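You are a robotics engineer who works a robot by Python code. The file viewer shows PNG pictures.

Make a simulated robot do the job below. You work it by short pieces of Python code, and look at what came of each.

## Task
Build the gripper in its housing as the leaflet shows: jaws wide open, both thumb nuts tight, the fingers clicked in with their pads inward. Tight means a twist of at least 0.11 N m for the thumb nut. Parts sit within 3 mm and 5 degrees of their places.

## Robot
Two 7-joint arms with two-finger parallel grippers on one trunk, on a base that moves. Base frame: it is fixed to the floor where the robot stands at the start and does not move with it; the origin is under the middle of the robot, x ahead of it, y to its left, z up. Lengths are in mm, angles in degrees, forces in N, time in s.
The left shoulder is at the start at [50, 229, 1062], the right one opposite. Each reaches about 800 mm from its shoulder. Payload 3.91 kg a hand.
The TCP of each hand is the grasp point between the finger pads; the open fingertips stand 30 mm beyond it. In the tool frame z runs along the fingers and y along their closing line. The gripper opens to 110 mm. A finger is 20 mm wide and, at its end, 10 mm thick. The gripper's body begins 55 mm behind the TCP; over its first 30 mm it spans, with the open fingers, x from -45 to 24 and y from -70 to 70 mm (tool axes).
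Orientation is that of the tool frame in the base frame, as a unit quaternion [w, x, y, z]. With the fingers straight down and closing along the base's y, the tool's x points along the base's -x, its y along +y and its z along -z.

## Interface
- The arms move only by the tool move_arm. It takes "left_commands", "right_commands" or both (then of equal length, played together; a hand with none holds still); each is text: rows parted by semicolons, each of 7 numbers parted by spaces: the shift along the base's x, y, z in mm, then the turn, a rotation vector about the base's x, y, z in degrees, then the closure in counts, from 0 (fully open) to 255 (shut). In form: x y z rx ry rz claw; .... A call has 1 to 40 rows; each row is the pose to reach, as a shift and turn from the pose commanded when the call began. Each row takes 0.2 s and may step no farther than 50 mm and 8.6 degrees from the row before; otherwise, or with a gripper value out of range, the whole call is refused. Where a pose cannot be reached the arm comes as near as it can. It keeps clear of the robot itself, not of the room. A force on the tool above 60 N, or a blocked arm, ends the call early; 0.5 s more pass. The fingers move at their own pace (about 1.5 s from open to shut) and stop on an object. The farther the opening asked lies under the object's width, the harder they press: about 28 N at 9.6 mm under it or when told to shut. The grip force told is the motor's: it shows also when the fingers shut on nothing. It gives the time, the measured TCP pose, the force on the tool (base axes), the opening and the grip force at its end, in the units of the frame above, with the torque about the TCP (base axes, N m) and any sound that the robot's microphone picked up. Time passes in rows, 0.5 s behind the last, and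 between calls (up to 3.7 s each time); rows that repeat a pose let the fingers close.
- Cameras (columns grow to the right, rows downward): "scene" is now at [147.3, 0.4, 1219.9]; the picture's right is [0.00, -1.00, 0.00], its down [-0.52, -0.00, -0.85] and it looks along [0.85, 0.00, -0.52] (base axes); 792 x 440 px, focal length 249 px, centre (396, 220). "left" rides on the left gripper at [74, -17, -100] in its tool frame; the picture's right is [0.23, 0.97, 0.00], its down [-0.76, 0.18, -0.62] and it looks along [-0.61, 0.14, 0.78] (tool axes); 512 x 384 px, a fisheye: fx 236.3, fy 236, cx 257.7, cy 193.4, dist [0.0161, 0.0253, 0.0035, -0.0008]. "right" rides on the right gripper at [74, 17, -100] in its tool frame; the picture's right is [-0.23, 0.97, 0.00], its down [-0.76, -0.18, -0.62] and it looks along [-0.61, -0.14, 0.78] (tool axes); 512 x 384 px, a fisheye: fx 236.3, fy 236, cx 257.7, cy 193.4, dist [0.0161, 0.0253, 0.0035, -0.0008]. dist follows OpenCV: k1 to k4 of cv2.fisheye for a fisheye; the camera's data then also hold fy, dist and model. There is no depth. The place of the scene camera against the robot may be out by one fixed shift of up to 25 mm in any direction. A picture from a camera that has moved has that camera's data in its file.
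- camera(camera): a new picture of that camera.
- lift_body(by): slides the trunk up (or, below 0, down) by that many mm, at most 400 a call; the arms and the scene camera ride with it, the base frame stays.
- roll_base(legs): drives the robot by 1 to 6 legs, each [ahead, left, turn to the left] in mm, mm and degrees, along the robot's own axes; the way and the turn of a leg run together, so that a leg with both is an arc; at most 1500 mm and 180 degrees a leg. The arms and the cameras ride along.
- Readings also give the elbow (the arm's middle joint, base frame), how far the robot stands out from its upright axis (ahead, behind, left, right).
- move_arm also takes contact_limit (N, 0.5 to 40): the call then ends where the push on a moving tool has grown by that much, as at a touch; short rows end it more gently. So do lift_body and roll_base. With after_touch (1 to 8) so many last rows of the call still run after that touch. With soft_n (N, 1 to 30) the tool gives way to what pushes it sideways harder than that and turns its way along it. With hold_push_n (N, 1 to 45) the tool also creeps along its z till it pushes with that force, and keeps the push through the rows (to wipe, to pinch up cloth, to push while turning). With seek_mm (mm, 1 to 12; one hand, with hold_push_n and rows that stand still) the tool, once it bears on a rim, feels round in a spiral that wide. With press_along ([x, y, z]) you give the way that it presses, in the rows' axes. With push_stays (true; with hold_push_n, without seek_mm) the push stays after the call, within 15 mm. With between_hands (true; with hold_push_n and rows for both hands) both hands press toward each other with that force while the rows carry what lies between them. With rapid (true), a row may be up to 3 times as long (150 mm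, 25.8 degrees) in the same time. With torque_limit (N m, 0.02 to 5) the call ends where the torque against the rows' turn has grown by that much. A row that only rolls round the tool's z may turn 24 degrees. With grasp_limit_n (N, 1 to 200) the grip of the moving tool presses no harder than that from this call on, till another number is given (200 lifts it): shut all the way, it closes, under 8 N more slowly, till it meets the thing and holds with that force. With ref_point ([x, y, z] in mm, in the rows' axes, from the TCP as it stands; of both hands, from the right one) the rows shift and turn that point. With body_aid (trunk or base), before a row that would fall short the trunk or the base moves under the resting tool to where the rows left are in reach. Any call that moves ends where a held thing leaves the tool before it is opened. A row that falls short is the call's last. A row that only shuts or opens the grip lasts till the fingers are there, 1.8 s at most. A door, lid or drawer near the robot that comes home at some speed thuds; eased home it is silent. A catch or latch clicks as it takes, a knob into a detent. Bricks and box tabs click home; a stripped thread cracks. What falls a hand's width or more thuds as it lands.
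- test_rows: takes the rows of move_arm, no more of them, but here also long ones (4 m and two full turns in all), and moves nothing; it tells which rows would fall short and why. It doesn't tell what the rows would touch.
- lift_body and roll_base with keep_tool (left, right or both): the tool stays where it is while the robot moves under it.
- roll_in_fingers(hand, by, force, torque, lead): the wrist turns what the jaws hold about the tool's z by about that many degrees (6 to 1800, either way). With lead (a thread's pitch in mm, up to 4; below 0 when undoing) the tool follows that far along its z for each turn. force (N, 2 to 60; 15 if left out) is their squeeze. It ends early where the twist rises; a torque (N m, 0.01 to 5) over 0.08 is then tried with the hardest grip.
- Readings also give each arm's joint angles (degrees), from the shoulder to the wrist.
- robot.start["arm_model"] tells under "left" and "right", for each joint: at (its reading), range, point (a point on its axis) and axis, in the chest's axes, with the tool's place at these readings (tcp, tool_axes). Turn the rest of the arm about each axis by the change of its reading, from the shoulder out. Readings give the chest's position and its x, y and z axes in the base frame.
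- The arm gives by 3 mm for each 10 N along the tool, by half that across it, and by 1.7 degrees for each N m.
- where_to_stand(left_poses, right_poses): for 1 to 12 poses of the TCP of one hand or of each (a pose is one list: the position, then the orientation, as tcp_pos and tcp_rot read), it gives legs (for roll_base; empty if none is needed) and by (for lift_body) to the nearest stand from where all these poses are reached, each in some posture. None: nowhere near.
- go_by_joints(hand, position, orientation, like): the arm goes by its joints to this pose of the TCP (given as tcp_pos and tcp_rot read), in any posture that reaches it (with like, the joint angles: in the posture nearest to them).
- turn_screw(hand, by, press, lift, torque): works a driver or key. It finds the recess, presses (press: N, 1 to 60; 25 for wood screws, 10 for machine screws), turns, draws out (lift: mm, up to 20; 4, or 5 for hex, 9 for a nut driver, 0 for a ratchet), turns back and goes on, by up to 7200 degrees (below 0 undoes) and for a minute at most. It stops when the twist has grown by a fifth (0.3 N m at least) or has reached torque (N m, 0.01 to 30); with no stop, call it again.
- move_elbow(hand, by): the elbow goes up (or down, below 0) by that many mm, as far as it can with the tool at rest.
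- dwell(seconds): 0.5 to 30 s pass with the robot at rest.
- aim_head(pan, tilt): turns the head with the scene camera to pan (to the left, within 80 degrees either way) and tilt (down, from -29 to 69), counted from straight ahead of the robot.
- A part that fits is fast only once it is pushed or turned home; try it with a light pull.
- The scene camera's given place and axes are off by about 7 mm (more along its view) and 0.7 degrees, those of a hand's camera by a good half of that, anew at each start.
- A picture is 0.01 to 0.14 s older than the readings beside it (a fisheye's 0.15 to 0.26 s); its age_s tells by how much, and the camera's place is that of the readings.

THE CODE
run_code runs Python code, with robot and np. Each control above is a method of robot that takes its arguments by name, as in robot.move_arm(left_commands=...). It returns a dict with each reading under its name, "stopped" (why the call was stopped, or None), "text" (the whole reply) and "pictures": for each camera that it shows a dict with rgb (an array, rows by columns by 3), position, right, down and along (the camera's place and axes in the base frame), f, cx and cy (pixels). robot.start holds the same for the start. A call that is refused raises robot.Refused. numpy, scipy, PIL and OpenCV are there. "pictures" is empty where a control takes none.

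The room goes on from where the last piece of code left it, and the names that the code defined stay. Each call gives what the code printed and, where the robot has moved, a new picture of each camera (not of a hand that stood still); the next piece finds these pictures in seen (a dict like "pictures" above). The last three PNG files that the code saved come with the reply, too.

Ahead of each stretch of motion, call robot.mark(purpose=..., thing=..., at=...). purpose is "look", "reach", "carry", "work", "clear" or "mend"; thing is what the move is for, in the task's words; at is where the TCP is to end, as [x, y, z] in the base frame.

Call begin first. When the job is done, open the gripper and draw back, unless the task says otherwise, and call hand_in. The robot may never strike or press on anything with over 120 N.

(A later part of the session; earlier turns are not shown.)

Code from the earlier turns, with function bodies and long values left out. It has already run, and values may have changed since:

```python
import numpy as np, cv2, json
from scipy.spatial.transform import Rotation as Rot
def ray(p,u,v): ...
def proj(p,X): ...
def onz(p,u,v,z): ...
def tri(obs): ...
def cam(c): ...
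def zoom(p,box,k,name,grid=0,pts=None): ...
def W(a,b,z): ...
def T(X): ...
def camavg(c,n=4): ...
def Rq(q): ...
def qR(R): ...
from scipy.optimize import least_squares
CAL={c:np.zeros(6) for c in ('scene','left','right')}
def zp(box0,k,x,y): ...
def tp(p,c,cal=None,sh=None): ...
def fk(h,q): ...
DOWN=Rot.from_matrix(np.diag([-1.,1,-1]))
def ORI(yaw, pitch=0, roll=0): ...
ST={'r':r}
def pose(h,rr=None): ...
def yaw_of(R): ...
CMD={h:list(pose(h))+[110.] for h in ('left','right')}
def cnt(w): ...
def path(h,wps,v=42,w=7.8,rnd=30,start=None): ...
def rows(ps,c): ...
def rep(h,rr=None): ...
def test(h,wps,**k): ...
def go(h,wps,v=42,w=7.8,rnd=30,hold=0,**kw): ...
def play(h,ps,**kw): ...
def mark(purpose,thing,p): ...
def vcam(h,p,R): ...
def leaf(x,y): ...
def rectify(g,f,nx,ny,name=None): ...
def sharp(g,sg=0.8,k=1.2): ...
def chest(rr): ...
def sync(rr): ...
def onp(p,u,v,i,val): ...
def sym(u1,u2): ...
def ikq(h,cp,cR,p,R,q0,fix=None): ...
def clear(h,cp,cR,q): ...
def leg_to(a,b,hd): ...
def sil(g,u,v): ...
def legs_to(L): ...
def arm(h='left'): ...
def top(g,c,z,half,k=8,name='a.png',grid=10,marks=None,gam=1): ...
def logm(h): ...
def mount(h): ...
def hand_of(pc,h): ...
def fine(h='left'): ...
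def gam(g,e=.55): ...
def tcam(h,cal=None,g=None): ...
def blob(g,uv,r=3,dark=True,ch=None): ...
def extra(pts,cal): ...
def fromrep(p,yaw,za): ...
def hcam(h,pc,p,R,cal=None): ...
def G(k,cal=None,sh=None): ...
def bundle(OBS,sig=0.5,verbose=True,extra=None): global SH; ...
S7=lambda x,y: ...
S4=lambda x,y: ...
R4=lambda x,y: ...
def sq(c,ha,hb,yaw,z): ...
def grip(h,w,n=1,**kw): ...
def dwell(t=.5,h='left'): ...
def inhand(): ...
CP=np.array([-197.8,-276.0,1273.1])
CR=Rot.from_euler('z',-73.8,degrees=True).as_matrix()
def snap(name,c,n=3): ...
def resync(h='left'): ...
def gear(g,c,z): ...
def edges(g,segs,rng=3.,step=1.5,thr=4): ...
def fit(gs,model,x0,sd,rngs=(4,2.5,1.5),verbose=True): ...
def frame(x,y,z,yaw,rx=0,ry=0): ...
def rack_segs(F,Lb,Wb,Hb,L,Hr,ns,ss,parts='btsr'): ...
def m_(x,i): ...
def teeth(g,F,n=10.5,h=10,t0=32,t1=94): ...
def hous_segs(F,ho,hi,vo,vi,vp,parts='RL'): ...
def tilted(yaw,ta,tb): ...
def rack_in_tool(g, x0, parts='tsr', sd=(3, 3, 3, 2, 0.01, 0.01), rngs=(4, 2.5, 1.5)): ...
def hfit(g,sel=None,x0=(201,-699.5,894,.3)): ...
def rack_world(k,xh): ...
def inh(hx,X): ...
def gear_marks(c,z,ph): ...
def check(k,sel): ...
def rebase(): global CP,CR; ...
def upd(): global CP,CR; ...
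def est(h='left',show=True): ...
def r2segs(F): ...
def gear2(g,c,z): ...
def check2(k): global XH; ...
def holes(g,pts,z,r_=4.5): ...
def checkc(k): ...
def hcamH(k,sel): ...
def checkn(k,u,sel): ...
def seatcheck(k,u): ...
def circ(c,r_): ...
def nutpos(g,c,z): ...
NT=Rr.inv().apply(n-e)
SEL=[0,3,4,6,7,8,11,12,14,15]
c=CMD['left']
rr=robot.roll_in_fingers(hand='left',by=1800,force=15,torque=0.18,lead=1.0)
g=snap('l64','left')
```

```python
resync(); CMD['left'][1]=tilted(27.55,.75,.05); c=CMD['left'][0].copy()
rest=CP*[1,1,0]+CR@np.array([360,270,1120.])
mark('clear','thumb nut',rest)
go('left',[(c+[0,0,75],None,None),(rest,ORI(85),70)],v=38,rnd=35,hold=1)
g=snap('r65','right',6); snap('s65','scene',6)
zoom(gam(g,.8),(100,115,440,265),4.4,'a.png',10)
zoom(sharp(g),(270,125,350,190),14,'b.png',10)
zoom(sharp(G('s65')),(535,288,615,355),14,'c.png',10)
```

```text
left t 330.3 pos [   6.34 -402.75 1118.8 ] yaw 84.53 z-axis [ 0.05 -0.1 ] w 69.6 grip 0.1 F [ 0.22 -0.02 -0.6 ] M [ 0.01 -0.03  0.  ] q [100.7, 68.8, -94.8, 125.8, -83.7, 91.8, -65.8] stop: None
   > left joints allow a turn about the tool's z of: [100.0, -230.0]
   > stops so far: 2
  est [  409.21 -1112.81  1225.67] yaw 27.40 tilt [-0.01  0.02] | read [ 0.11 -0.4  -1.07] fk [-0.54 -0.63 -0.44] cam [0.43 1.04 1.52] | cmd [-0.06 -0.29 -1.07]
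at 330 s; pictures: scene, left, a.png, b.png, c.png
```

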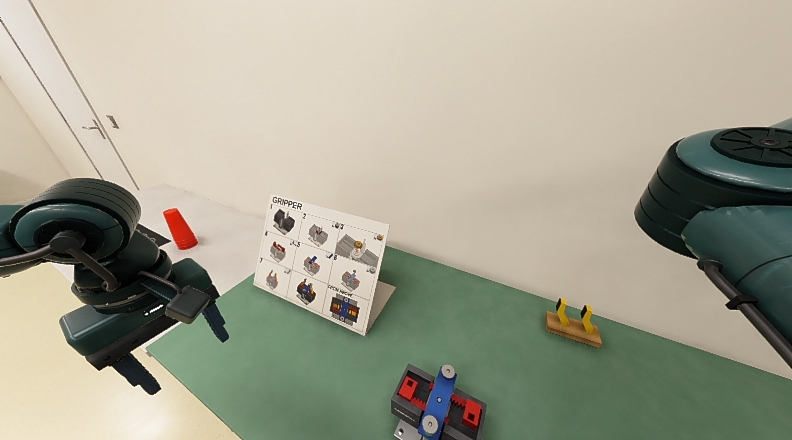

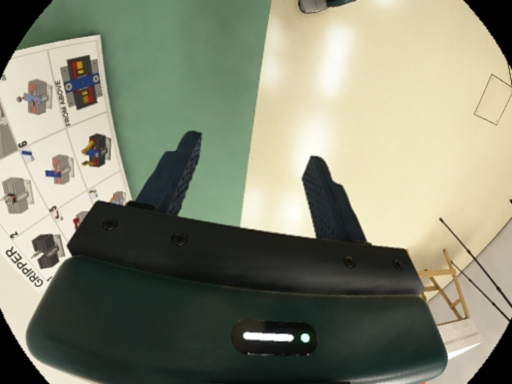

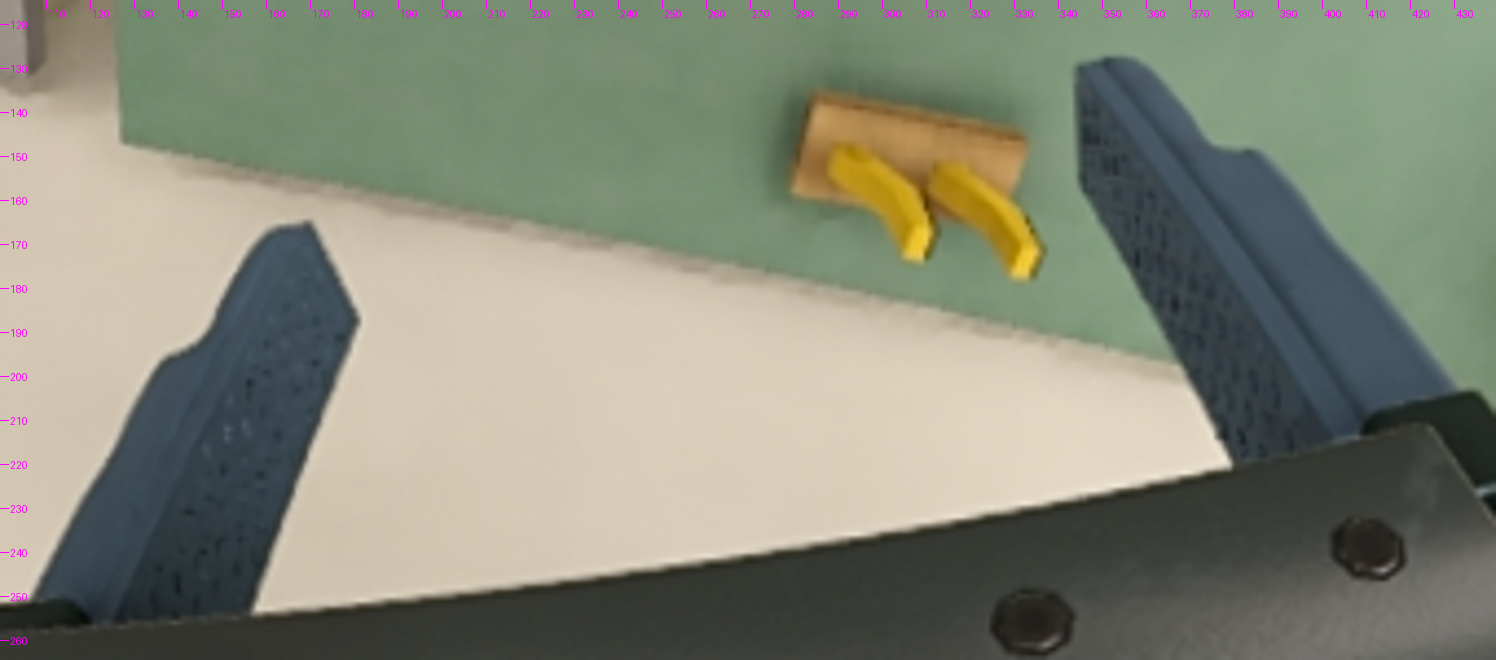

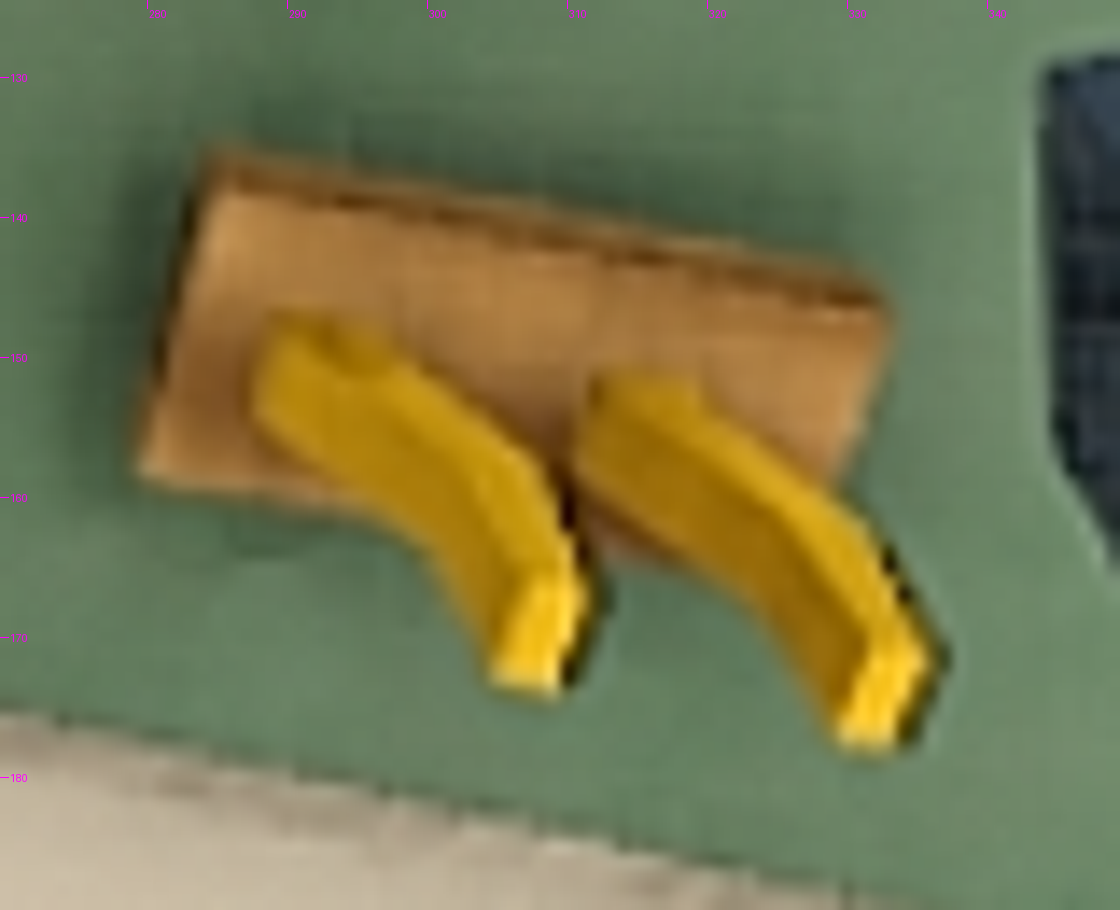

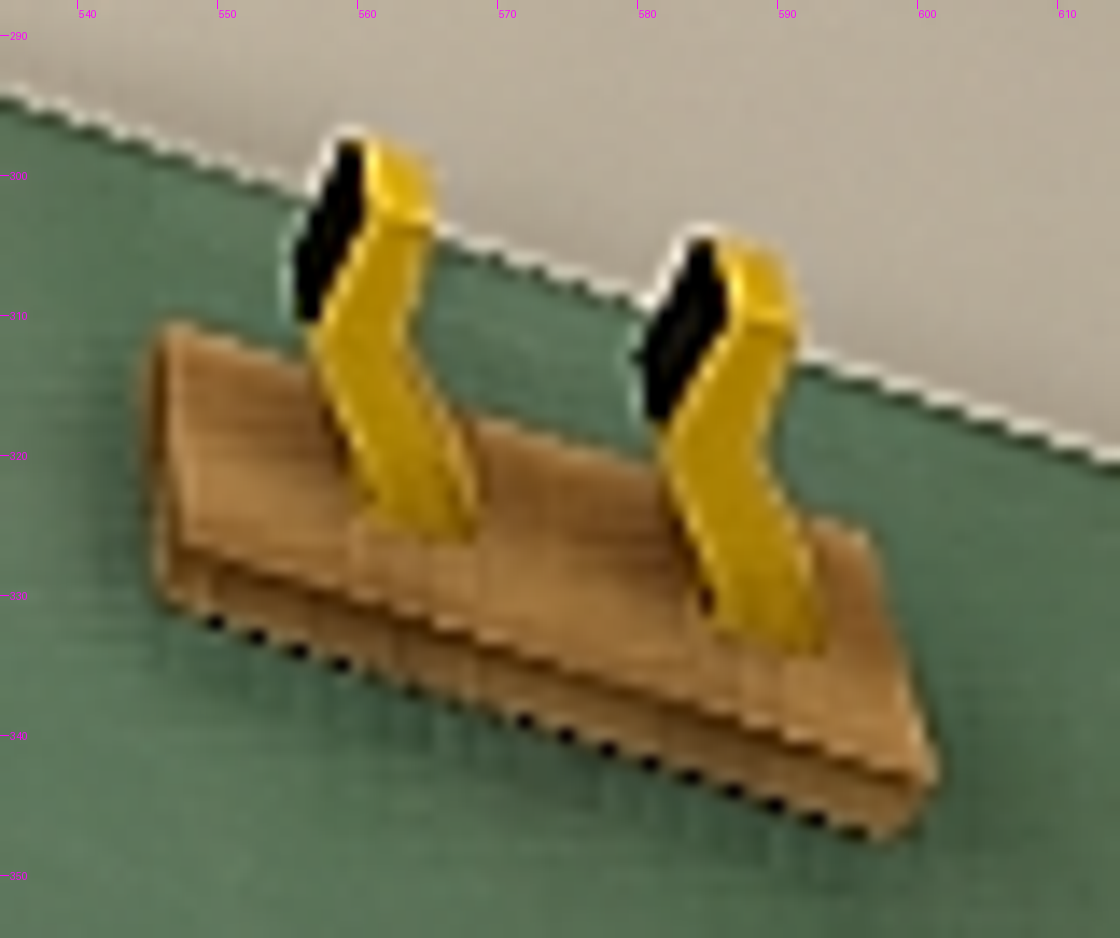

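```python
ZR=lambda x,y:zp((100,115),4.4,x,y)
FR=[([11.5,-55.1,25.5],ZR(311,219)),([-7.4,-55.1,25.5],ZR(361,321)),([11.5,55.1,25.5],ZR(1074,65)),([-7.4,55.1,25.5],ZR(1079,186))]
c0=CAL['right'].copy()
def f(cal):
    g=tcam('right',cal); return np.concatenate([(proj(g,X)-uv)/.4 for X,uv in FR]+[cal[:3]/[4,4,5],(cal[3:]-c0[3:])/.2])
so=least_squares(f,c0); CAL['right']=so.x; print(so.x,so.fun[:8]*.4,tcam('right')['position'])
A=lambda x,y:(G('s65'),*zp((535,288),14,x,y)); B=lambda x,y:(G('r65'),*zp((270,125),14,x,y)); C=lambda x,y:(G('s46'),*zp((165,262),14,x,y))
for n,o in dict(top1_front_back=[A(437,226),B(872,645),C(250,357)],top1_front_pad=[A(376,216),B(930,655),C(197,394)],
   base1_back=[A(480,545),B(592,372),C(523,520)],base1_in=[A(372,518),B(700,385),C(452,578)],knee1_back=[A(405,335),B(800,530),C(345,462)],knee1_in=[A(310,335),B(868,520),C(268,515)],
   top2_front_back=[A(800,325),B(527,582),C(500,157)],base2_back=[A(822,655),B(272,312),C(742,322)],base2_in=[A(715,628),B(380,325),C(682,375)],
   woodFLtop=[A(180,545),B(895,315),C(412,718)],woodFRtop=[A(942,772),B(215,185),C(872,286)],woodBRtop=[A(868,532),B(135,482),C(660,250)]).items():
    print(n,tri(o))
```

```text
[ 0.61  0.61  0.44  0.02 -0.01 -0.2 ] [ 0.03  0.31 -0.1  -0.27  0.14  0.2  -0.08 -0.25] [  73.13   17.43 -100.04]
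top1_front_back (array([ 551.71, -914.33,  917.83]), [0.9, 0.2, 0.9])
top1_front_pad (array([ 550.78, -904.53,  917.65]), [1.0, 0.2, 0.8])
base1_back (array([ 556.03, -943.8 ,  840.91]), [2.6, 0.8, 2.4])
base1_in (array([ 551.81, -925.78,  843.38]), [1.7, 0.7, 1.9])
knee1_back (array([ 552.07, -918.4 ,  886.59]), [3.2, 0.5, 2.8])
knee1_in (array([ 550.48, -904.8 ,  883.6 ]), [0.8, 2.6, 2.1])
top2_front_back (array([ 556.22, -969.91,  918.17]), [1.1, 0.5, 0.7])
base2_back (array([ 559.99, -999.65,  841.17]), [1.3, 0.7, 1.4])
base2_in (array([ 556.34, -982.19,  842.84]), [1.1, 0.4, 1.3])
woodFLtop (array([ 530.57, -896.6 ,  840.45]), [0.8, 0.7, 0.3])
woodFRtop (array([  540.48, -1015.72,   842.36]), [1.3, 1.3, 1.0])
woodBRtop (array([  597.35, -1011.62,   840.26]), [1.1, 0.6, 1.4])
at 330 s; pictures: none, as the robot has not moved
```

```python
for hd,bs in ((55,-1000),(65,-960),(65,-1030),(74,-1000)):
    cR=Rot.from_euler('z',hd,degrees=True).as_matrix(); sh=cR@[50,-229,0]; cp=np.array([-200,bs-sh[1],1273.]); print(hd,cp,cp+sh)
    for nm,p,yw,q0 in (('pick1',[562,-930,877],94.7,[35,60,-60,50,-90,65,100]),('pick2',[566,-986,877],94.7,[35,60,-60,50,-90,65,100]),('sockL',[201,-648,945],270,[40,50,-55,100,-110,85,30]),('sockR',[201,-754,945],90,[40,50,-55,120,-110,85,165])):
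        for j3 in ((-60,) if nm!='sockR' else (-80,-100,-120,-140)):
            q,e=ikq('right',cp,cR,np.array(p,float),ORI(yw),np.array(q0,float),(2,j3)); print('  ',nm,q,round(e,1),fk('right',q)[0][3]@cR.T+cp)
```

```text
55 [-200.   -909.61 1273.  ] [   16.26 -1000.    1273.  ]
   pick1 [ 47.57  61.65 -60.    39.61 -95.64  70.15 114.06] 0.0 [  305.67 -1048.01  1170.82]
   pick2 [ 43.04  66.92 -60.    39.8  -89.88  68.   108.42] 0.0 [  302.34 -1076.85  1179.43]
   sockL [  48.31   37.64  -60.    100.52 -121.17   96.73   17.29] 0.0 [ 273.64 -938.66 1110.23]
   sockR [ 57.47  66.01 -79.54 110.95 -94.77  71.43 172.  ] 69.1 [  312.49 -1056.81  1198.69]
   sockR [  74.78   65.91 -100.17  110.13  -88.17   64.55  172.  ] 69.5 [  320.96 -1044.23  1231.71]
   sockR [  91.79   62.02 -121.05  108.99  -80.56   57.55  172.  ] 67.9 [  326.17 -1020.65  1267.75]
   sockR [ 107.88   51.08 -143.36  107.86  -68.42   47.38  172.  ] 61.7 [ 321.88 -970.91 1320.41]
65 [-200.   -908.54 1273.  ] [  28.68 -960.   1273.  ]
   pick1 [ 29.99  78.06 -60.    48.57 -77.76  61.22 114.46] 0.0 [  321.11 -1042.04  1207.82]
   pick2 [ 21.87  81.92 -60.    46.63 -67.51  57.81 105.96] 0.0 [  318.14 -1059.73  1220.42]
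   sockL [  44.95   53.82  -60.    110.13 -116.17   90.62   24.26] 0.0 [ 308.01 -928.88 1140.71]
   sockR [ 52.09  83.54 -79.99 118.39 -90.32  61.17 172.  ] 70.8 [  324.91 -1048.34  1242.35]
   sockR [  71.02   83.42 -100.04  118.14  -88.52   59.17  172.  ] 70.7 [  327.28 -1042.98  1251.83]
   sockR [  89.78   82.05 -120.15  117.63  -86.25   56.99  172.  ] 70.5 [  330.1  -1034.4   1262.77]
   sockR [ 107.7    77.4  -140.64  116.34  -81.61   53.31  172.  ] 69.7 [  334.55 -1013.34  1282.64]
65 [-200.   -978.54 1273.  ] [   28.68 -1030.    1273.  ]
   pick1 [ 40.4   69.66 -60.    44.12 -88.31  66.73 119.99] 0.0 [  323.85 -1070.54  1185.1 ]
   pick2 [ 33.14  75.64 -60.    46.02 -80.4   63.05 114.76] 0.0 [  322.15 -1101.07  1200.08]
   sockL [  50.48   41.75  -60.     95.12 -118.17   93.49   19.76] 0.0 [ 285.93 -936.25 1126.27]
   sockR [ 58.32  68.72 -80.02 105.78 -89.74  69.11 172.  ] 75.5 [  331.84 -1046.46  1207.28]
   sockR [  75.34   68.33 -100.58  105.04  -83.56   63.28  172.  ] 74.8 [  337.08 -1033.14  1235.92]
   sockR [  92.07   64.53 -121.48  103.99  -76.23   57.24  172.  ] 72.3 [  338.64 -1010.13  1267.98]
   sockR [ 107.7    54.43 -143.77  103.06  -64.58   48.33  172.  ] 65.1 [ 329.5  -965.18 1315.43]
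74 [-200.   -984.94 1273.  ] [   33.91 -1000.    1273.  ]
   pick1 [ 22.65  82.17 -60.    49.29 -69.5   57.56 118.02] 0.0 [  335.72 -1053.1   1222.09]
   pick2 [ 11.09  86.74 -60.    49.5  -55.79  52.52 108.95] 0.0 [  335.04 -1069.09  1240.67]
   sockL [  47.41   55.63  -60.    102.43 -113.47   88.23   24.94] 0.0 [ 310.78 -927.34 1152.32]
   sockR [ 53.37  83.27 -80.15 111.67 -85.25  60.56 172.  ] 75.8 [  340.56 -1039.1   1242.44]
   sockR [  72.13   82.79 -100.23  111.18  -83.16   58.79  172.  ] 75.4 [  342.2  -1031.67  1251.75]
   sockR [  90.61   80.87 -120.46  110.37  -80.29   56.69  172.  ] 74.6 [  343.78 -1019.83  1263.62]
   sockR [ 108.01   75.   -141.4   108.72  -74.34   52.81  172.  ] 72.5 [ 344.16 -992.61 1286.71]
at 330 s; pictures: none, as the robot has not moved
```

```python
mark('reach','finger',[562,-930.5,877])
sync(robot.roll_base(legs=legs_to([(-204,-962,64)]))); rebase(); rep('right')
if not ST['r']['stopped']:
    resync('right'); CMD['right'][1]=ORI(yaw_of(CMD['right'][1]))
    wp=[([555,-930,1040],ORI(94.7),50),([562,-930.5,965],None,42)]
    test('right',wp); go('right',wp,v=38,rnd=40,hold=4)
    g=snap('r66','right'); top(g,(562,-950),841,(50,80),9);
```

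```text
{'t': 332.8, 'stopped': None, 'trunk travel left (down, up)': [-493.0, 10.0], 'stands out': [435.0, 295.0, 573.0, 616.0]} robot [-208.71 -963.68 1273.2 ] heading 64.4
right t 332.8 pos [ 452.39 -848.67 1226.6 ] yaw 64.33 z-axis [0. 0.] w 110.3 grip 0.0 F [-0.32  1.16 -1.  ] M [ 0.04 -0.04  0.03] q [102.0, 1.5, 77.4, 82.3, 79.5, 103.5, 93.6] stop: None
   > stops so far: 2
10 every row is in reach
right t 335.6 pos [ 562.71 -928.93  962.  ] yaw 94.63 z-axis [0.04 0.16] w 43.3 grip 0.1 F [ 0.74  0.59 -0.8 ] M [ 0.02 -0.02  0.  ] q [79.6, 28.1, 104.4, 53.6, 92.0, 76.8, 66.6] stop: None
   > right joints allow a turn about the tool's z of: [100.0, -240.0]
   > stops so far: 2
  est [ 562.85 -929.22  963.02] yaw 94.59 tilt [0.14 0.08] | read [-0.15  0.3  -1.02] fk [-0.33 -0.99 -0.9 ] cam [0.47 0.7  1.92] | cmd [-0.85 -1.28  1.98]
at 336 s; pictures: scene, right, left, a.png
```

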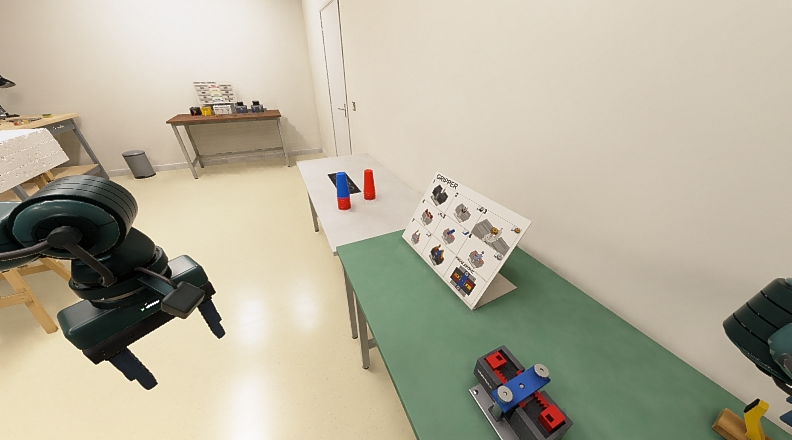

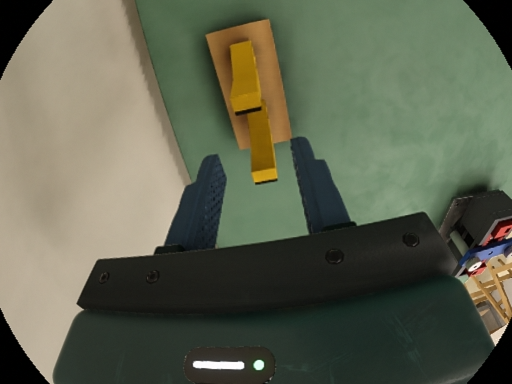

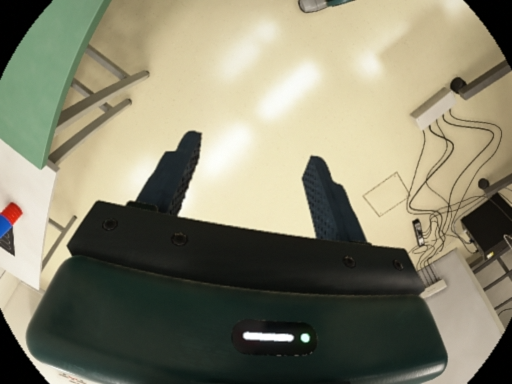

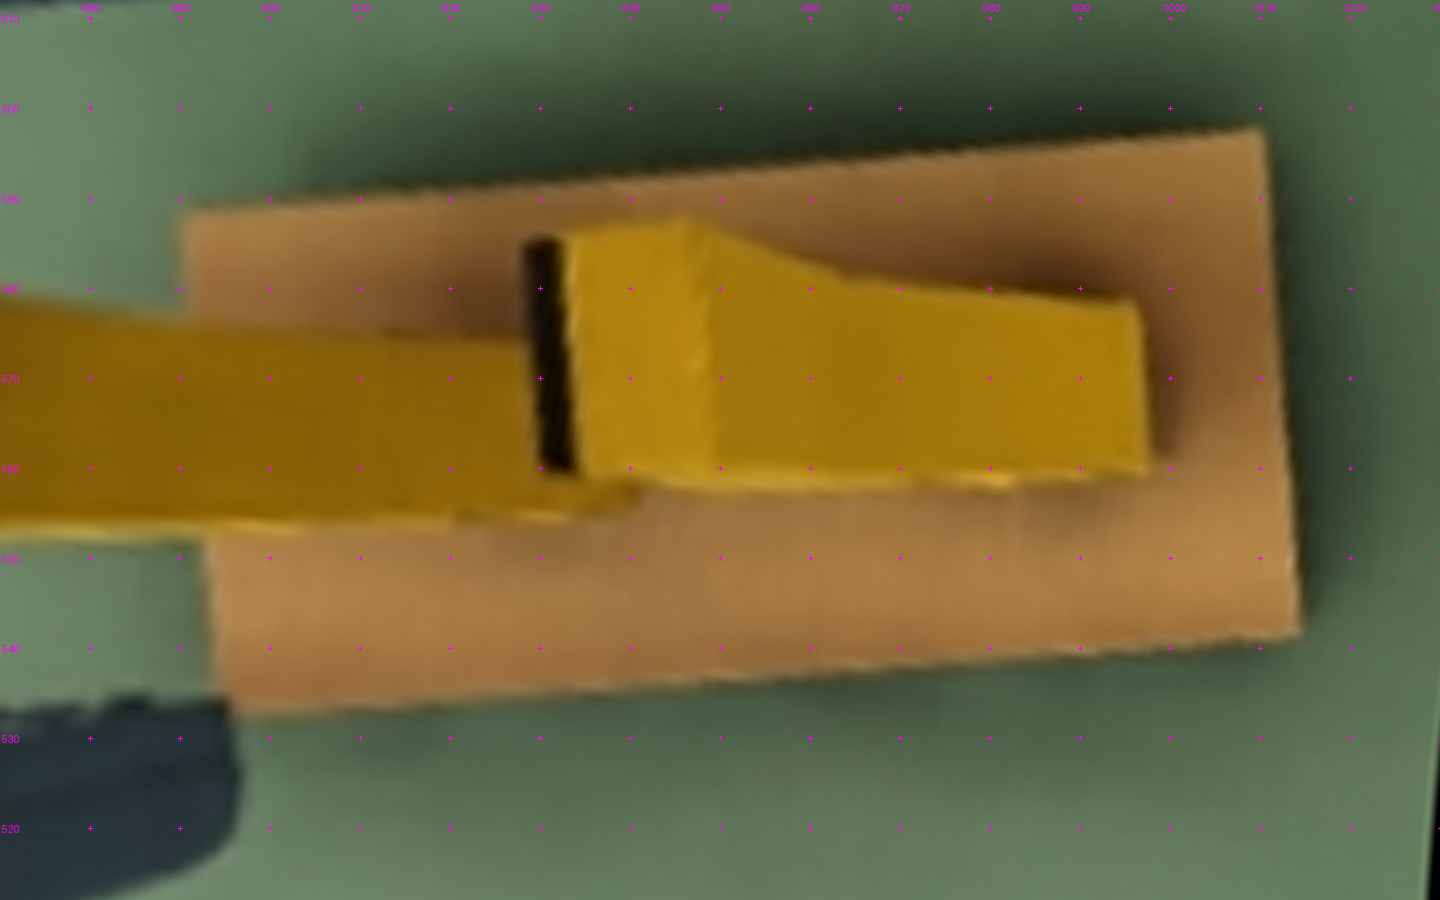

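```python
print('elbow',T(ST['r']['right_elbow']))
for nm,p,yw,q0 in (('sockL',[201,-648,945],270,[100,-10,130,100,70,70,-60]),('sockR',[201,-754,945],90,[100,-10,130,110,70,70,110])):
    for j3 in (100,115,130,145):
        q,e=ikq('right',CP,CR,np.array(p,float),ORI(yw),np.array(q0,float),(2,j3)); print('  ',nm,q,round(e,1),fk('right',q)[0][3])
print('L'); test('right',[([560,-928,1040],None,None),([380,-790,1050],ORI(182),None),([201,-648,1050],ORI(270.3),None),([201,-648,945],None,None)])
print('R'); test('right',[([560,-928,1040],None,None),([201,-754,1050],ORI(90.3),None),([201,-754,945],None,None)])
```

```text
elbow [ 279.3  -855.13 1219.9 ]
   sockL [ 79.19 -23.   103.25  65.77  90.76  90.02 -69.78] 81.2 [ 336.9  -125.8   -59.49]
   sockL [ 91.7  -23.   123.56  75.65  79.13  75.12 -74.83] 66.4 [ 342.06 -123.21   -2.46]
   sockL [102.89 -23.   139.29  86.66  72.3   58.24 -77.5 ] 41.6 [ 336.51 -119.87   49.98]
   sockL [108.22 -23.   147.    91.68  68.46  48.37 -76.36] 24.6 [ 330.34 -117.88   74.56]
   sockR [ 81.42 -23.   108.93 100.74 100.2   90.65  73.39] 85.7 [ 338.5  -125.29  -50.14]
   sockR [ 97.23 -23.   127.28 108.39  93.17  69.94  70.36] 60.0 [ 340.78 -122.51   24.62]
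   sockR [106.68 -23.   139.07 113.21  90.4   54.17  70.94] 35.4 [ 332.6  -119.92   68.84]
   sockR [112.23 -23.   147.   116.    89.06  42.92  72.57] 16.2 [ 324.43 -117.88   94.  ]
L
28 right hand would fall short: row 22, 23, 24, 25, 26, 27, 28 (row 22: the arm would meet the robot's body; short by 13.0 mm and 5.0 degrees; another posture of the arm reaches the last pose; with body_aid the robot looks for a place from which the rows are in reach)
R
16 right hand would fall short: row 12, 13, 14, 15, 16 (row 12: the arm would meet the robot's body; short by 15.0 mm and 0.0 degrees; another posture of the arm reaches the last pose; with body_aid the robot looks for a place from which the rows are in reach)
at 336 s; pictures: scene
```

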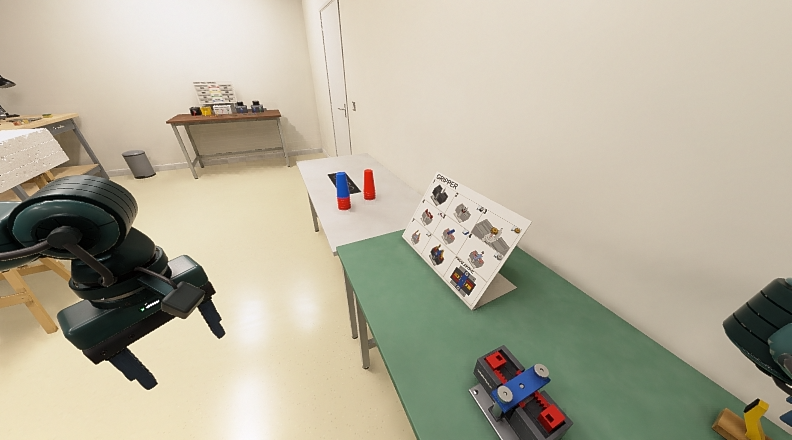

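```python
print('table end',onz(G('r65'),127,147,819.7),onz(G('r65'),130,20,819.7))
for hd,bs in ((92,-980),(98,-980),(98,-1020),(104,-980)):
    cR=Rot.from_euler('z',hd,degrees=True).as_matrix(); sh=cR@[50,-229,0]; cp=np.array([-203,bs-sh[1],1273.]); print(hd,cp,cp+sh)
    for nm,p,yw,q0 in (('pick1',[564,-928,877],94.4,[70,60,100,40,90,65,60]),('pick2',[568,-983,877],94.4,[70,60,100,40,90,65,60]),('sockL',[201,-648,945],270,[80,-10,100,100,90,80,-80]),('overL',[201,-648,1030],270,[80,-10,100,100,90,80,-80]),('sockR',[201,-754,945],90,[80,-10,100,110,90,80,80])):
        for j3 in (100,125):
            q,e=ikq('right',cp,cR,np.array(p,float),ORI(yw),np.array(q0,float),(2,j3)); print('  ',nm,q,round(e,1),fk('right',q)[0][3])
```

```text
table end [  662.69 -1400.41   819.7 ] [  350.52 -1400.07   819.7 ]
92 [ -203.   -1037.96  1273.  ] [  24.12 -980.   1273.  ]
   pick1 [ 19.44  47.78 100.    44.27 153.32  89.19  80.5 ] 0.0 [ 111.16 -471.82 -183.84]
   pick1 [ 45.37  54.64 125.    44.25 109.76  75.6   68.44] 0.0 [ 160.1  -491.27 -124.85]
   pick2 [  6.76  48.31 101.03  43.99 164.    90.61  79.79] 3.7 [  68.69 -473.56 -190.64]
   pick2 [ 29.77  55.09 125.    43.41 124.4   81.03  65.92] 0.0 [ 121.42 -492.59 -148.05]
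   sockL [ 75.92 -22.9  100.   105.61 106.96  78.95 -83.51] 0.0 [ 333.56 -126.53  -74.76]
   sockL [ 97.69 -14.24 125.   105.6   91.43  56.2  -87.47] 0.0 [ 353.31 -168.63   29.32]
   overL [ 90.22 -23.   100.13 110.22  93.28  81.03 -85.48] 2.1 [ 343.06 -126.01   -2.46]
   overL [113.11 -14.47 125.   110.67  76.28  56.46 -83.03] 0.0 [ 334.37 -167.41  108.81]
   sockR [ 68.97 -23.   100.3  124.   116.29  87.23  78.32] 4.6 [ 322.23 -126.   -108.55]
   sockR [ 95.78 -13.62 125.   124.76 105.76  59.43  68.29] 0.0 [ 354.75 -171.93   19.27]
98 [ -203.   -1061.38  1273.  ] [  16.81 -980.   1273.  ]
   pick1 [  6.02  49.95 101.29  40.95 164.    89.24  86.24] 4.8 [  65.41 -478.92 -183.85]
   pick1 [ 26.24  56.13 125.    39.97 126.98  81.13  73.79] 0.0 [ 110.05 -495.52 -147.85]
   pick2 [ -0.17  48.44 104.8   43.56 164.    89.63  83.43] 17.9 [  44.26 -473.79 -191.16]
   pick2 [  8.96  54.8  125.    38.99 143.67  85.25  72.9 ] 0.0 [  64.36 -491.76 -165.08]
   sockL [ 74.99 -16.   100.   104.79 107.81  80.41 -83.57] 0.0 [ 342.15 -162.48  -81.99]
   sockL [ 98.4   -6.34 125.   104.79  90.08  55.05 -87.85] 0.0 [ 358.27 -211.04   33.88]
   overL [ 90.13 -16.24 100.   109.85  93.29  80.59 -85.87] 0.0 [ 353.15 -161.23   -2.83]
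   overL [115.25  -5.84 125.   109.84  72.93  53.24 -82.31] 0.0 [ 335.34 -213.73  121.84]
   sockR [ 66.78 -17.86 100.   123.86 117.84  88.72  79.72] 0.0 [ 325.32 -152.68 -121.95]
   sockR [ 96.9   -5.32 125.   123.85 104.55  57.87  67.42] 0.0 [ 359.32 -216.55   25.83]
98 [ -203.   -1101.38  1273.  ] [   16.81 -1020.    1273.  ]
   pick1 [ 12.97  52.1  100.    36.52 159.21  86.93  88.21] 0.0 [  85.82 -485.73 -171.19]
   pick1 [ 34.59  57.34 125.    36.51 118.02  77.7   77.7 ] 0.0 [ 127.65 -498.83 -132.9 ]
   pick2 [  4.06  50.32 102.32  40.33 164.    88.77  85.72] 8.8 [  58.63 -480.05 -182.75]
   pick2 [ 20.22  56.41 125.    38.18 132.43  82.25  74.26] 0.0 [  93.75 -496.28 -152.13]
   sockL [ 76.74 -13.98 100.    96.13 104.49  78.55 -76.75] 0.0 [ 346.62 -173.22  -73.53]
   sockL [ 97.9   -5.23 125.    96.13  84.66  55.3  -78.76] 0.0 [ 358.84 -217.07   31.24]
   overL [ 90.38 -14.69 100.   101.11  91.56  80.21 -78.53] 0.0 [ 354.88 -169.46   -1.48]
   overL [112.97  -5.34 125.   101.11  69.8   55.68 -74.22] 0.0 [ 340.08 -216.44  110.43]
   sockR [ 70.64 -17.76 100.   117.29 113.76  84.88  85.75] 0.0 [ 333.04 -153.21 -103.17]
   sockR [ 97.99  -6.45 125.   117.29  99.13  56.17  76.87] 0.0 [ 358.47 -210.45   31.64]
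104 [ -203.   -1083.91  1273.  ] [   7.1 -980.  1273. ]
   pick1 [ -1.33  50.21 105.17  40.13 164.    87.79  90.01] 20.1 [  40.47 -479.55 -183.39]
   pick1 [  3.32  56.56 125.    33.2  148.12  83.97  81.52] 0.0 [  47.61 -496.7  -157.58]
   pick2 [ -7.    47.53 108.5   43.58 164.    88.15  87.06] 32.7 [  19.86 -470.48 -193.07]
   pick2 [-12.03  54.08 125.    31.91 163.47  85.35  80.43] 0.0 [   3.61 -489.64 -162.52]
   sockL [ 73.65  -8.74 100.   103.66 108.83  82.12 -83.65] 0.0 [ 345.89 -201.37  -90.46]
   sockL [ 99.47   2.14 125.   103.65  88.21  53.6  -88.22] 0.0 [ 356.85 -256.95   39.53]
   overL [ 90.2   -8.41 100.   108.69  93.03  80.5  -86.52] 0.0 [ 359.56 -203.15   -2.43]
   overL [118.57   3.6  125.   108.69  68.07  49.21 -80.84] 0.0 [ 326.32 -264.8   137.34]
   sockR [ 64.21 -10.94 100.   122.61 119.22  91.72  80.52] 0.0 [ 325.88 -189.51 -137.23]
   sockR [ 98.76   3.84 125.   122.6  102.75  55.5   66.35] 0.0 [ 356.36 -266.09   35.57]
at 336 s; pictures: none, as the robot has not moved
```

```python
def vtest(hd,a,b,seq):
    cR=Rot.from_euler('z',hd,degrees=True); M=Rot.from_matrix(CR)*cR.inv(); cp=np.array([a,b,CP[2]])
    ps=[(CP+M.apply(np.array(p,float)-cp),M*ORI(y),40) for p,y in seq]
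    print(hd,a,b,robot.test_rows(right_commands=rows(ps,CMD['right']))['text'])
seq=[([562,-930,963],94.4),([564,-928,877],94.4),([564,-928,1030],94.4),([440,-835,1040],153),([320,-740,1040],212),([201,-648,1030],270.3),([201,-648,945],270.3),([201,-648,1050],270.3),
     ([320,-760,1050],212),([440,-870,1050],153),([568,-983,1000],94.4),([568,-983,877],94.4),([568,-983,1030],94.4),([201,-754,1030],90.3),([201,-754,945],90.3),([201,-754,1060],90.3)]
for hd,b in ((92,-1078),(98,-1100),(102,-1105)): vtest(hd,-203,b,seq)
```

```text
92 -203 -1078 every row is in reach
98 -203 -1100 every row is in reach
102 -203 -1105 every row is in reach
at 336 s; pictures: scene
```

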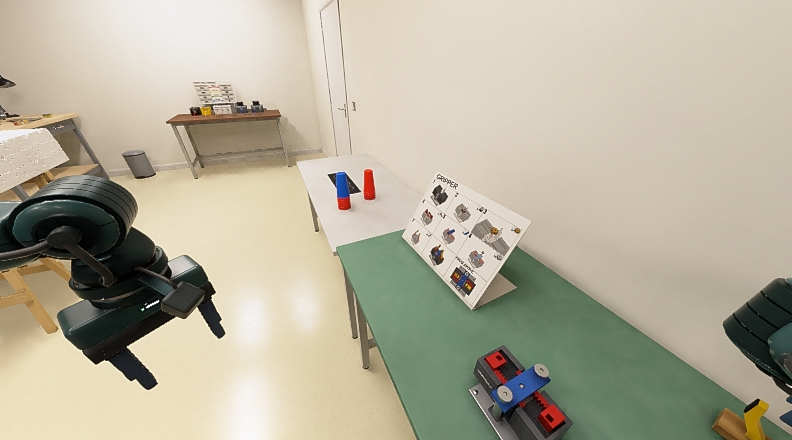

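```python
mark('reach','finger',[564,-928,877])
sync(robot.roll_base(legs=legs_to([(-203,-1086,96)]),keep_tool='right')); rebase(); rep('right')
g=snap('r67','right')
def fing_segs(F,parts='tbw'):
    S=[]; w,sb,st,sp,H,sk,hk,s0,h0=FD
    if 't' in parts: S+=[(F(sb+1,k*w,H),F(st-1,k*w,H)) for k in (-1,1)]+[(F(st,-w+2,H),F(st,w-2,H))]
    if 'b' in parts: S+=[(F(s0,-w+1,h0),F(s0,w-1,h0))]
    if 'w' in parts: S+=[(F(s0+1,-w,h0+1),F(sk-1,-w,hk-1)),(F(sk,-w,hk+2),F(sb,-w,H-2))]
    return S
top(g,(562,-945),918,(35,65),11,name='a.png',grid=5)
top(g,(562,-950),841,(50,80),9,name='b.png');
```

```text
{'t': 340.8, 'stopped': None, 'trunk travel left (down, up)': [-493.0, 10.0], 'stands out': [419.0, 295.0, 573.0, 834.0]} robot [ -204.89 -1089.75  1273.1 ] heading 96.50000000000001
right t 340.8 pos [ 561.27 -927.28  961.  ] yaw 95.10 z-axis [-0.2  -0.12] w 43.3 grip 0.1 F [0.33 0.14 0.2 ] M [-0.02  0.02  0.  ] q [70.8, 59.3, 115.2, 53.5, 92.7, 77.6, 66.2] stop: None
   > stops so far: 2
  est [ 560.51 -927.29  962.14] yaw 95.03 tilt [-0.19 -0.11] | read [ 0.76  0.01 -1.14] fk [-1.45 -0.34 -0.24] cam [0.68 0.34 1.38] | cmd [ 0.76  0.01 -1.14]
at 341 s; pictures: scene, right, left, a.png, b.png
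```

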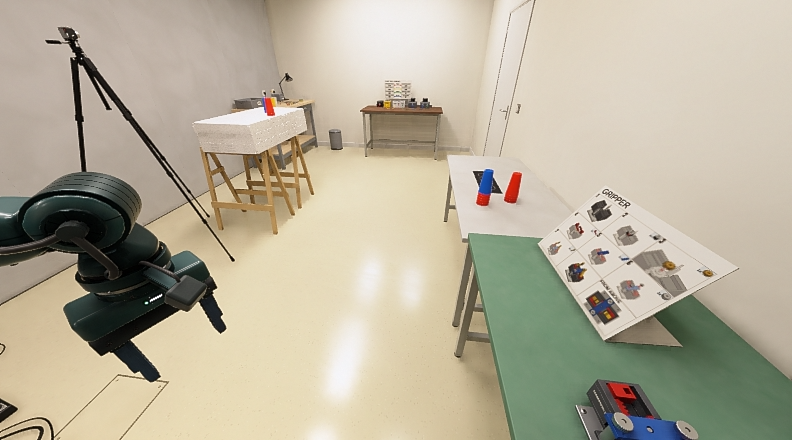

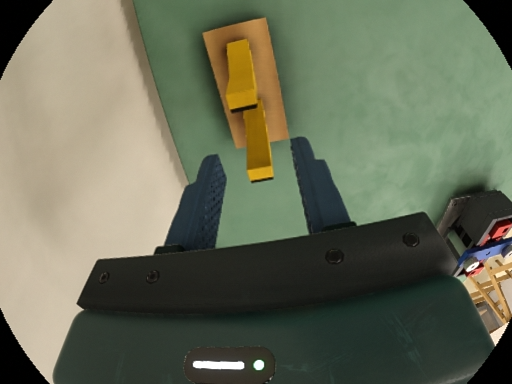

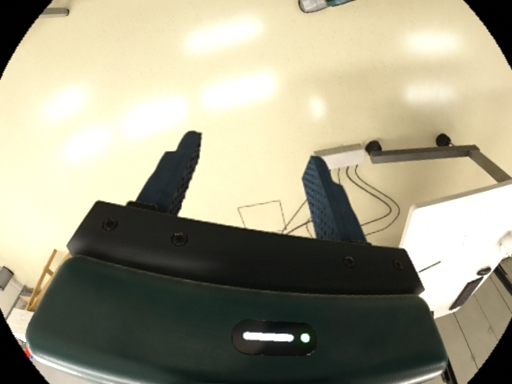

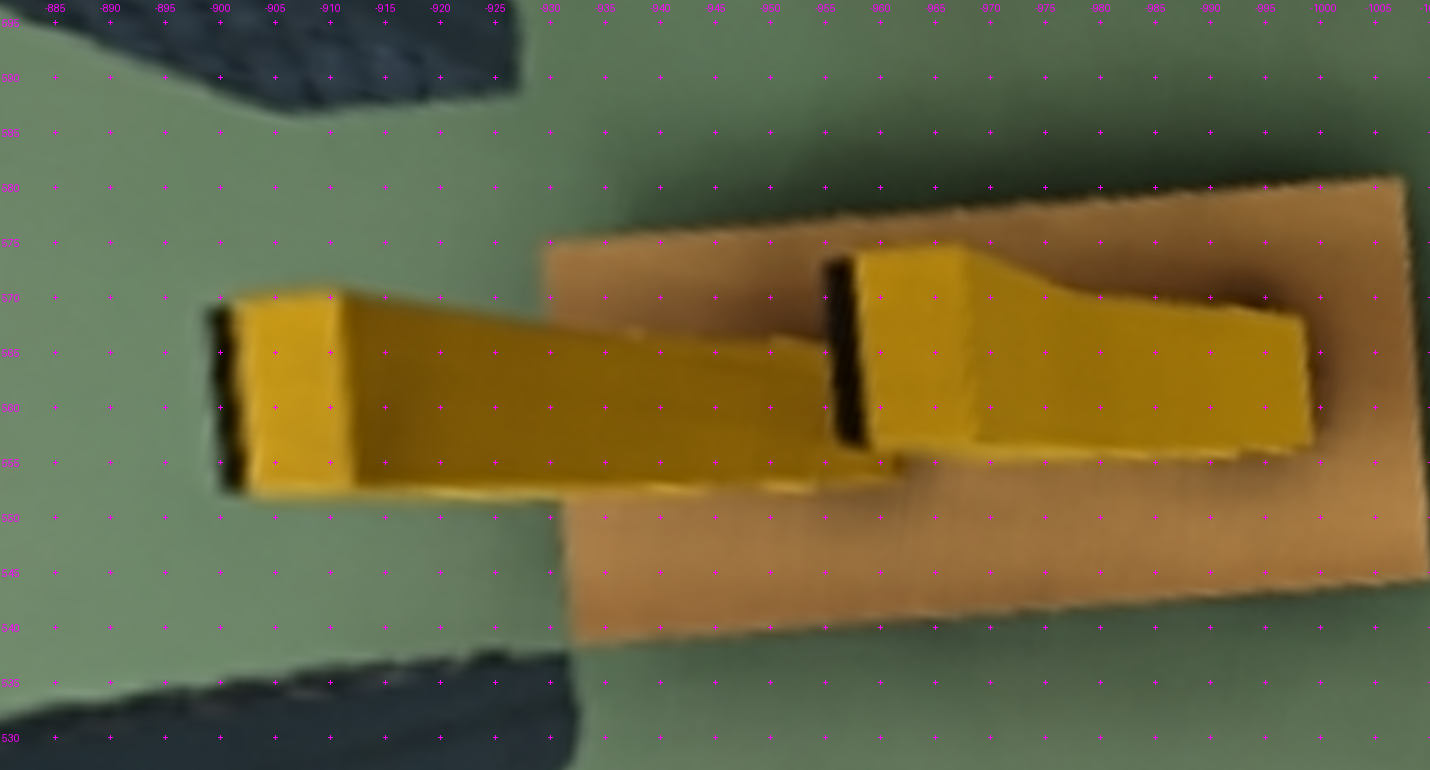

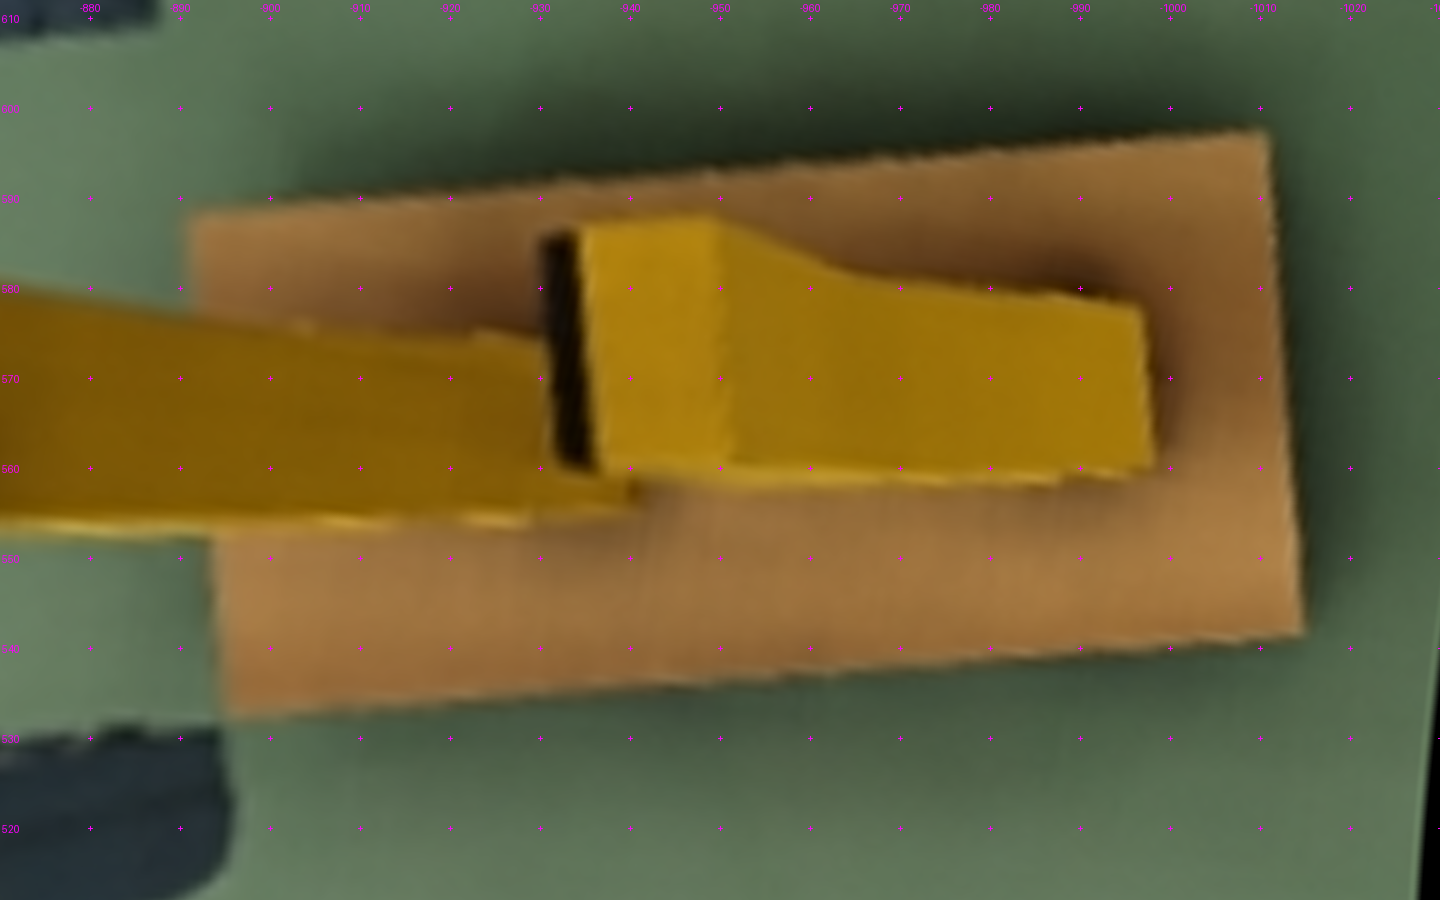

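```python
resync('right'); CMD['right'][1]=tilted(95.03,-.19,-.11)
go('right',[([563.8,-928.8,940],ORI(94.4),38),([563.8,-928.8,878],None,34)],v=16,rnd=8,hold=3)
g=snap('r68','right'); q=hcam('right',g,np.zeros(3),DOWN)
zoom(g,(170,90,350,270),6,'a.png',10)
top(g,(562,-950),841,(50,80),9,name='b.png');
```

```text
right t 343.0 pos [ 564.78 -930.14  877.9 ] yaw 94.38 z-axis [ 0.06 -0.1 ] w 34.2 grip 0.1 F [ 0.61 -0.16 -0.2 ] M [-0.   -0.02 -0.01] q [48.1, 61.3, 136.4, 37.9, 95.4, 70.2, 73.9] stop: None
   > right joints allow a turn about the tool's z of: [90.0, -250.0]
   > stops so far: 2
  est [ 565.1  -928.6   878.55] yaw 94.44 tilt [ 0.1  -0.12] | read [-0.32 -1.54 -0.65] fk [-0.37 -0.33 -0.57] cam [0.7  1.87 1.22] | cmd [-1.3  -0.2  -0.55]
at 343 s; pictures: scene, right, a.png, b.png
```

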